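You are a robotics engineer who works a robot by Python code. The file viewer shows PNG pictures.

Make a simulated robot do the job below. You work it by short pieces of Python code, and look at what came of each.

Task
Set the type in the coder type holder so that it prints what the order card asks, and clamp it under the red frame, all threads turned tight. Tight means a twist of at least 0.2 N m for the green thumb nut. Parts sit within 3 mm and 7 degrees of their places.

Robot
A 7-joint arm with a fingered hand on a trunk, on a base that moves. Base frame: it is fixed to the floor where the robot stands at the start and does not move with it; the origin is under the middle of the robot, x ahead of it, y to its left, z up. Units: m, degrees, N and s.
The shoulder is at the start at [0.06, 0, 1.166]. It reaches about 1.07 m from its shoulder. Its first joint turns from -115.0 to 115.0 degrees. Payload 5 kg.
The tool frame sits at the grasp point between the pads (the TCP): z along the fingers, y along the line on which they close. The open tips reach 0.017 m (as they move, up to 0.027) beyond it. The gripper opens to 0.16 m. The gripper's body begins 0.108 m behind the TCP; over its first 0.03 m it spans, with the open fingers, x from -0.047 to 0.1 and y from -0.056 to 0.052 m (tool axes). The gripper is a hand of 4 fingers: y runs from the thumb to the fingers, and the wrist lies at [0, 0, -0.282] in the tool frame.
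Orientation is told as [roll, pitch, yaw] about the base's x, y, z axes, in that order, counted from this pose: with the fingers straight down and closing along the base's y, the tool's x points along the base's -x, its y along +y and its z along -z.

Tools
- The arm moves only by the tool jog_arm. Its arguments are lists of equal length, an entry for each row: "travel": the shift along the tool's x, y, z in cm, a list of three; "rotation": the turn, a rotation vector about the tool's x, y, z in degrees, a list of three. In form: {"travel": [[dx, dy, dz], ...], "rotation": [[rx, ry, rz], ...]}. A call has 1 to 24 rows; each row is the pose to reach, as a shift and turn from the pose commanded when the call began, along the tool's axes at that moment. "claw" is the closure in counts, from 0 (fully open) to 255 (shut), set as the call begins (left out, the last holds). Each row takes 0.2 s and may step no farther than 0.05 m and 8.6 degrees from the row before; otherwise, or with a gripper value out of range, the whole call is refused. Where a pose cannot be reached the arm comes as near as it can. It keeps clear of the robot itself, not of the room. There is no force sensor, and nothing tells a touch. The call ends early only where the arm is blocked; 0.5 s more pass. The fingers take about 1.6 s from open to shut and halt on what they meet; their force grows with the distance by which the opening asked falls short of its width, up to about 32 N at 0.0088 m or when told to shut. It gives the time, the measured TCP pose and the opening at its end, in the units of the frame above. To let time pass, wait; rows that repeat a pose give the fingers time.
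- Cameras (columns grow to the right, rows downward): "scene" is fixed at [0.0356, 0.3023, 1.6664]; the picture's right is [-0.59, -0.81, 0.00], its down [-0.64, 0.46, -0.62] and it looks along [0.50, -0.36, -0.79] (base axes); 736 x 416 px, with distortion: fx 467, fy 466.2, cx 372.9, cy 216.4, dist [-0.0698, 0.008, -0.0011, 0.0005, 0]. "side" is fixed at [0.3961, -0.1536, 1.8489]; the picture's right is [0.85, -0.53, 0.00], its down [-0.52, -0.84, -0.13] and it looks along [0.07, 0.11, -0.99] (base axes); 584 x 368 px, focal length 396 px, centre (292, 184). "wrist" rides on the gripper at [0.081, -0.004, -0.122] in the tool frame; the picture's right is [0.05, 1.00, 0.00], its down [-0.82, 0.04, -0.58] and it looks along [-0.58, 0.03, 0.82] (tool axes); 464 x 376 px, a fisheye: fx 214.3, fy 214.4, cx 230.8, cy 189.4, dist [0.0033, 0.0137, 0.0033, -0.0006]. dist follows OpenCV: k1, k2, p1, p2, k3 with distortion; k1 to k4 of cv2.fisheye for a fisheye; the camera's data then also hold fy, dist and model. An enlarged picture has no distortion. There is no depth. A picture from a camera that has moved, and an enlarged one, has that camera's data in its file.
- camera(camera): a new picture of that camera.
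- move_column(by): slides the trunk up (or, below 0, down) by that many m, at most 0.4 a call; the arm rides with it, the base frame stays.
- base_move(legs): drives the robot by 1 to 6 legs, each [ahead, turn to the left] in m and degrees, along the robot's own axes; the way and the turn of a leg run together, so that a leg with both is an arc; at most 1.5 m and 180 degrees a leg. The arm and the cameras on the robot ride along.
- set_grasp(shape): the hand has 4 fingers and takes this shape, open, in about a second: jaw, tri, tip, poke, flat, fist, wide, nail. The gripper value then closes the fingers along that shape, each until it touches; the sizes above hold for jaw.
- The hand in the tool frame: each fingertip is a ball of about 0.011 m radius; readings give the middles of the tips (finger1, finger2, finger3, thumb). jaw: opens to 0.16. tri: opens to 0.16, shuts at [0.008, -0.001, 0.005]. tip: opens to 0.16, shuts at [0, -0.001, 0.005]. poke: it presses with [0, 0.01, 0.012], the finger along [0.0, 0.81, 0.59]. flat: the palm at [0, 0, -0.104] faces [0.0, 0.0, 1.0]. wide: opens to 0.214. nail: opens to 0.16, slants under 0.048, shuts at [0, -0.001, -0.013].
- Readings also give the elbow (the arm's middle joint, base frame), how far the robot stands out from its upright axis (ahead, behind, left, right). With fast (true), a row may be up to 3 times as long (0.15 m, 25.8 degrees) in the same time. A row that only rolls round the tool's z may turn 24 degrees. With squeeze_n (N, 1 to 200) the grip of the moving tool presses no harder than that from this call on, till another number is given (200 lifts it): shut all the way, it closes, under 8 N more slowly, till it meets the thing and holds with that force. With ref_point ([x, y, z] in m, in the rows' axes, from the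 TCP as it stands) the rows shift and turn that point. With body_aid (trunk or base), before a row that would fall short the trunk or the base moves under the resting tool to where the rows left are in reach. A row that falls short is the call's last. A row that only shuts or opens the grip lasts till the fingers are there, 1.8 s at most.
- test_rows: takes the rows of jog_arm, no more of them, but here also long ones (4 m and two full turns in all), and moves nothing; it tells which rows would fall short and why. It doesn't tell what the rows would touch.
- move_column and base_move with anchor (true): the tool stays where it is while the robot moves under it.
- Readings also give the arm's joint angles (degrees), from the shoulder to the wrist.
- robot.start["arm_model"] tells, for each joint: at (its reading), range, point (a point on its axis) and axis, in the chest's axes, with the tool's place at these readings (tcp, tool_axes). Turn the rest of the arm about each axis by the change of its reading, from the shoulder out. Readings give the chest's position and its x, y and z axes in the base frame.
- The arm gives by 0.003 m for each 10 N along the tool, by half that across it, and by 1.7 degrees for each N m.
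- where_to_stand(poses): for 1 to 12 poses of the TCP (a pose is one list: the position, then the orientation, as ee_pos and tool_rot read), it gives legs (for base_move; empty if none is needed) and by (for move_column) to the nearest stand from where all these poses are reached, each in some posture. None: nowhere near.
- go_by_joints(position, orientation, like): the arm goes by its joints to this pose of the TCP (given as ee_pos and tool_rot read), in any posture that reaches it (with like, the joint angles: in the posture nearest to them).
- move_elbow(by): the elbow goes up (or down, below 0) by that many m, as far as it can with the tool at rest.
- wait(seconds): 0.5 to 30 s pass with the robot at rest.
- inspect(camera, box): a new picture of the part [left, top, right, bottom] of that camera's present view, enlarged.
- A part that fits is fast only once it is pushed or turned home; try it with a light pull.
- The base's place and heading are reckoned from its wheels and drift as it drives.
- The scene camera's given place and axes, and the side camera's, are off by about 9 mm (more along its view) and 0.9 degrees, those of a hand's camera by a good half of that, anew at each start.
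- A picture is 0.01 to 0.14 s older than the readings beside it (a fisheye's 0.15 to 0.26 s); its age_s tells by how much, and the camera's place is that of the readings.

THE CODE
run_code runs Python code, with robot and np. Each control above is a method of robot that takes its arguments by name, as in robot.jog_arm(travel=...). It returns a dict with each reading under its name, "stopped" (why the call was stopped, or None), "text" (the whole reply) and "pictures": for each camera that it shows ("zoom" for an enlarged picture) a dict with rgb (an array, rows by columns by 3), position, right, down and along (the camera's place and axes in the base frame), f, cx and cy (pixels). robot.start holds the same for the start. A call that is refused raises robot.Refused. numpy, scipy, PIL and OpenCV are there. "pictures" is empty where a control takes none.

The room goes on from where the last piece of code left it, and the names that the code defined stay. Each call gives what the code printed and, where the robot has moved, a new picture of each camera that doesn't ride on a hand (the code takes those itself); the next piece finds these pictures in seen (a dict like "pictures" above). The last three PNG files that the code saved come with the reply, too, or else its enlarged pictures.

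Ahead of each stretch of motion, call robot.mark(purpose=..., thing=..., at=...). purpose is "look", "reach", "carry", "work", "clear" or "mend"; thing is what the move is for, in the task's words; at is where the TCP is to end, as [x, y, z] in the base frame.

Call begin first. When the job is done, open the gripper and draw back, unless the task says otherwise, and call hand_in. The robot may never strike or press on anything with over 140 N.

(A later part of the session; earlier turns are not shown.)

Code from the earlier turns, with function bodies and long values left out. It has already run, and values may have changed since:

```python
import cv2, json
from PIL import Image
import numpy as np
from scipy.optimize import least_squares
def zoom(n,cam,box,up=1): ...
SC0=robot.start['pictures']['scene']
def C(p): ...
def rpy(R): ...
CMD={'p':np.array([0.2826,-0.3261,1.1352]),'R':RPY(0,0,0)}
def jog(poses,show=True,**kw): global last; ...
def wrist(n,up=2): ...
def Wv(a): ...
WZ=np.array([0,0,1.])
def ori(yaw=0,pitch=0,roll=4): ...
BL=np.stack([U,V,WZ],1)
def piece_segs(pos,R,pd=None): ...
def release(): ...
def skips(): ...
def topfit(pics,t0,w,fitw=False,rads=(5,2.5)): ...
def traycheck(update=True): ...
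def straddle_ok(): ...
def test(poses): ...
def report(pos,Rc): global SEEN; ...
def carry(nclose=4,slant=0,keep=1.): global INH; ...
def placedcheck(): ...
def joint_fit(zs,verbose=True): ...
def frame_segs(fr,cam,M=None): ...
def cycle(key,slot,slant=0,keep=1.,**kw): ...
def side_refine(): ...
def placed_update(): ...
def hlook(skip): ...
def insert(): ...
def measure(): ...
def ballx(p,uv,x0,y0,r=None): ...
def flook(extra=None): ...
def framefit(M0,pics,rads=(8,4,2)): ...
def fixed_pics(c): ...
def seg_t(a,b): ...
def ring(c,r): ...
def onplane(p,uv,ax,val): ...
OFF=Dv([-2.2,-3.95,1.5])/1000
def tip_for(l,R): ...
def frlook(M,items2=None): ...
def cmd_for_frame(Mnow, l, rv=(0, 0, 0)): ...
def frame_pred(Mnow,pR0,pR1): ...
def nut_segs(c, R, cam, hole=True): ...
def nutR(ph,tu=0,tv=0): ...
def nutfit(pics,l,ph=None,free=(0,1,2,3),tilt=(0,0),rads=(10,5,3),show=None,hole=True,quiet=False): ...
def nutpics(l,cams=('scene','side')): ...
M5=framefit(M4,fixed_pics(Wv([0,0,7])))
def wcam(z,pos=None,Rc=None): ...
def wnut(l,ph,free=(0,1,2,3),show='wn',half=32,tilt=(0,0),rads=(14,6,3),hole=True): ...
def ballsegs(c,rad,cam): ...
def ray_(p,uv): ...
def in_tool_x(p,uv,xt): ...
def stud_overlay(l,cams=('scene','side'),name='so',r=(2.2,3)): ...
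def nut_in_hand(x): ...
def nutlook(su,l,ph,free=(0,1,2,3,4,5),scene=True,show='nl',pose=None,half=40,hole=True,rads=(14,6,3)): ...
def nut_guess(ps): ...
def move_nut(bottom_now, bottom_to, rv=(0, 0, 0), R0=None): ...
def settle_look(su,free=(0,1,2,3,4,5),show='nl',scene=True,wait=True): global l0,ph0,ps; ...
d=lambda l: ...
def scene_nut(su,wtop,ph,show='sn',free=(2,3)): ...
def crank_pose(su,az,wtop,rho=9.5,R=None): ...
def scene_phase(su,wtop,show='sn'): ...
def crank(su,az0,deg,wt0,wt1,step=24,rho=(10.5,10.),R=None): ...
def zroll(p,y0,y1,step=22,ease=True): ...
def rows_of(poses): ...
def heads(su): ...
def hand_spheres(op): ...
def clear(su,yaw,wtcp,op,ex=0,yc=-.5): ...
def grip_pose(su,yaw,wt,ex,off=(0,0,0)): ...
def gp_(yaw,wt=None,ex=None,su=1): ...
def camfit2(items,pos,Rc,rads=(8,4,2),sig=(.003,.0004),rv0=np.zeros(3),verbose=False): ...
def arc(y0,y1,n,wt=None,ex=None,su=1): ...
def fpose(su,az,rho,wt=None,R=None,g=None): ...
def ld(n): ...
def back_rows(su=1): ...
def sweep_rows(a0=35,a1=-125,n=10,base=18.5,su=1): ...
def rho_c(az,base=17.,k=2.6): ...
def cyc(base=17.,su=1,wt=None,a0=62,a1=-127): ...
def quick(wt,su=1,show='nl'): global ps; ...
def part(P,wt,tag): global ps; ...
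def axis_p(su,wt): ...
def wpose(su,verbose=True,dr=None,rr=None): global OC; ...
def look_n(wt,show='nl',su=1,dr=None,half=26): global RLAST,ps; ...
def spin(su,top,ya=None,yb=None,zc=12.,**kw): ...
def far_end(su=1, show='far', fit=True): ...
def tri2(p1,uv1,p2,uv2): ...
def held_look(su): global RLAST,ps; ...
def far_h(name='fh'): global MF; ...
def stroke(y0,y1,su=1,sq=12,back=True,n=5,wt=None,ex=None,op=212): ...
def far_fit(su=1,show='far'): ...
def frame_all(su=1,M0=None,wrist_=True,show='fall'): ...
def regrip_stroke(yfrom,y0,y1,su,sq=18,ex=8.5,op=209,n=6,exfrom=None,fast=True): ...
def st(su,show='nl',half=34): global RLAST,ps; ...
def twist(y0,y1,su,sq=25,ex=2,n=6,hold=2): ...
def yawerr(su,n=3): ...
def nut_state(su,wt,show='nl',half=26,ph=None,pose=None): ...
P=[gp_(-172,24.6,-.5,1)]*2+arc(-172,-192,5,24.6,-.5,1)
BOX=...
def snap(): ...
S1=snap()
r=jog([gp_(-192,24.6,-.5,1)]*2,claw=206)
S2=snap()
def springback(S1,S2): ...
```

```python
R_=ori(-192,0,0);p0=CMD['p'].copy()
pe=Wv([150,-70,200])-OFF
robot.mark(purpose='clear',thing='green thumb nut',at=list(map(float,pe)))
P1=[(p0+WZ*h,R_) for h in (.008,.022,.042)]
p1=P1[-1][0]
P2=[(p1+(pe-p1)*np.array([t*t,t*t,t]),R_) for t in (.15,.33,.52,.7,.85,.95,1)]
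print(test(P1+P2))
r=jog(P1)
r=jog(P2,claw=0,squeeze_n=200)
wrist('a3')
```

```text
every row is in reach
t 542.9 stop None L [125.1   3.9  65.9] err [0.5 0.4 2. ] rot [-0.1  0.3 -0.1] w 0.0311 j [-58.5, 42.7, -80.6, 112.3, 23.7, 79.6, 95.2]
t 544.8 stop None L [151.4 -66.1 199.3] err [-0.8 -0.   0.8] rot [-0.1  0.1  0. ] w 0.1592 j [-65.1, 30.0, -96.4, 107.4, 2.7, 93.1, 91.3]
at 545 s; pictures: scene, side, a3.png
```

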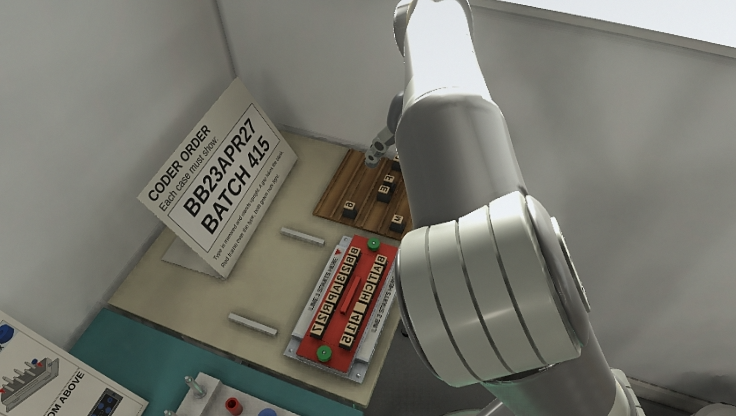

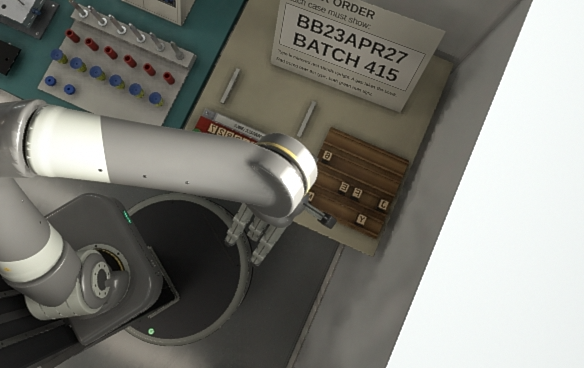

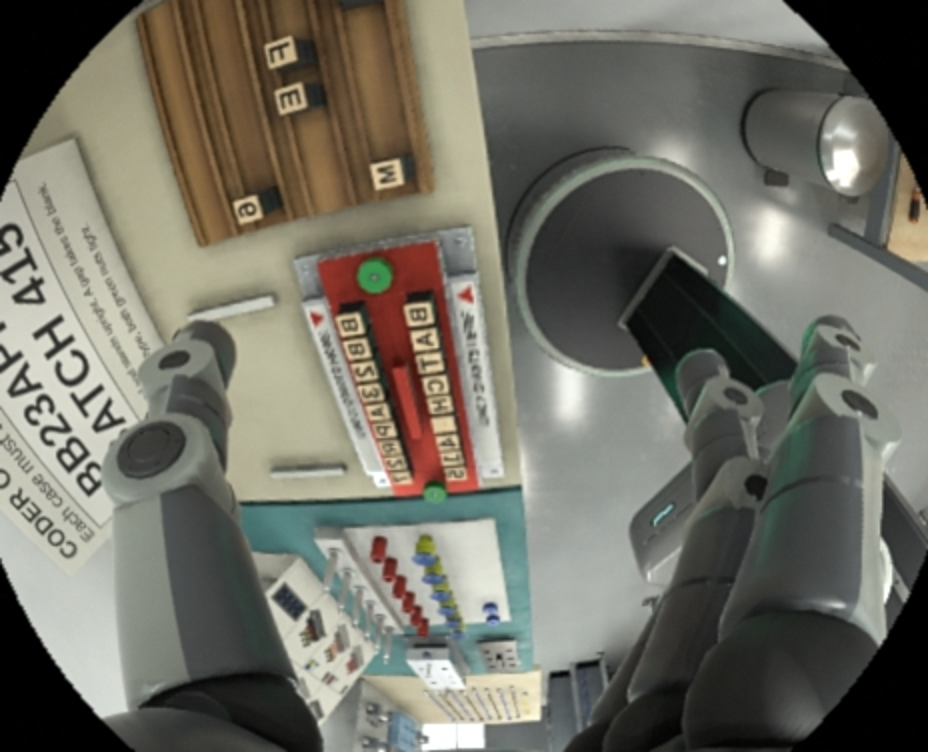

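```python
z=zoom('f1','scene',[270,225,420,395],up=2)
# rectified, mirrored view of the type faces = what gets printed
p=C(SC0);zz=dict(z);
try:
    q=fixed_pics(Wv([0,0,7]))
    print(framefit(M5,q))
except Exception as e: print('framefit',repr(e))
zc=zoom('f2','side',[262,0,452,125],up=1)
zw=robot.inspect(camera='wrist',box=[140,108,262,262])['pictures']['zoom']
im=np.rot90(zw['rgb'],-1)[:,::-1]
Image.fromarray(np.ascontiguousarray(im)).resize((im.shape[1]*2,im.shape[0]*2),Image.BICUBIC).save('f3.png')
print(M5)
```

```text
frame centre [0.26 0.47 6.05] rot [-0.04 -0.02 -0.38] holes [array([-121.7,    1.3,    6. ]), array([122.3,  -0.3,   6.1])] n [90, 84, 37, 3] med 0.2
(array([[ 1.    ,  0.0067,  0.0004],
       [-0.0067,  1.    ,  0.0007],
       [-0.0004, -0.0007,  1.    ]]), array([-0.13  , -0.0829,  0.0125]))
(array([[ 1.    , -0.0016, -0.0019],
       [ 0.0016,  1.    ,  0.0002],
       [ 0.0019, -0.0002,  1.    ]]), array([-0.1271, -0.0878,  0.0111]))
at 545 s; pictures: f1.png, f2.png, f3.png
```

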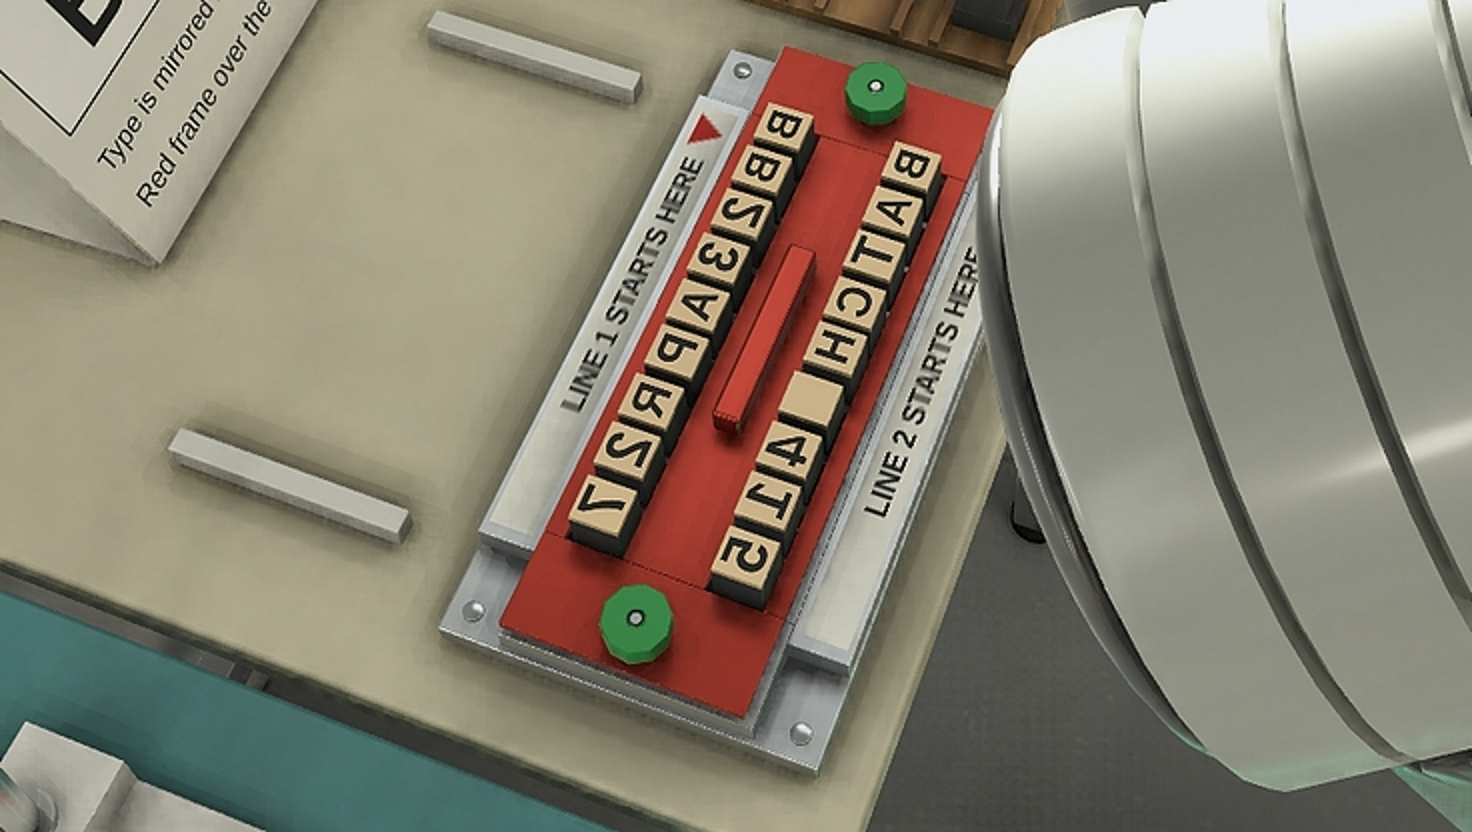

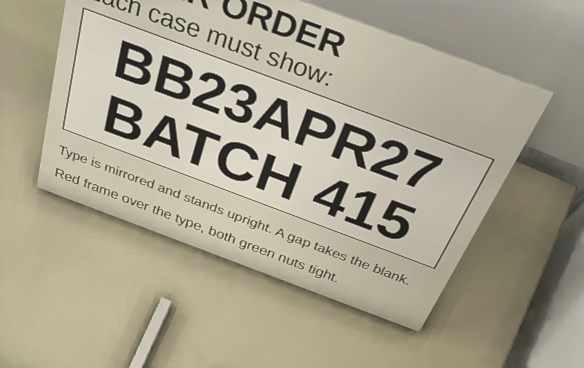

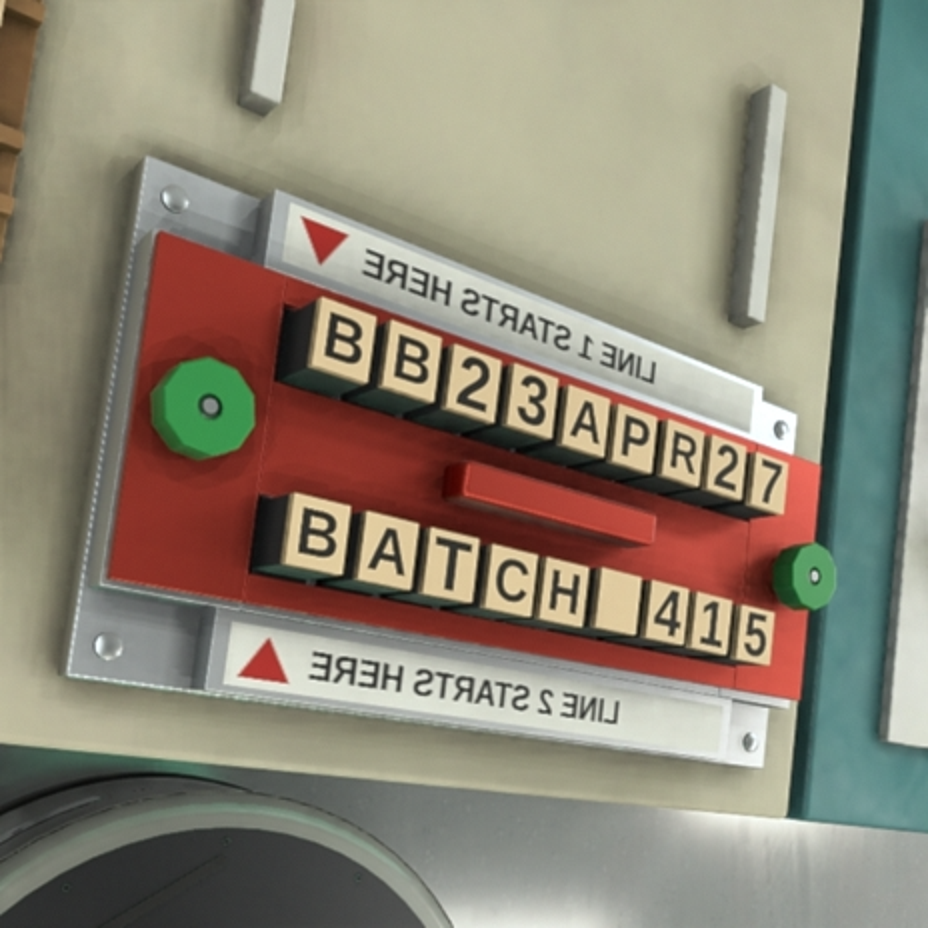

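Request:
hand_in()

```text
Handed in.
```

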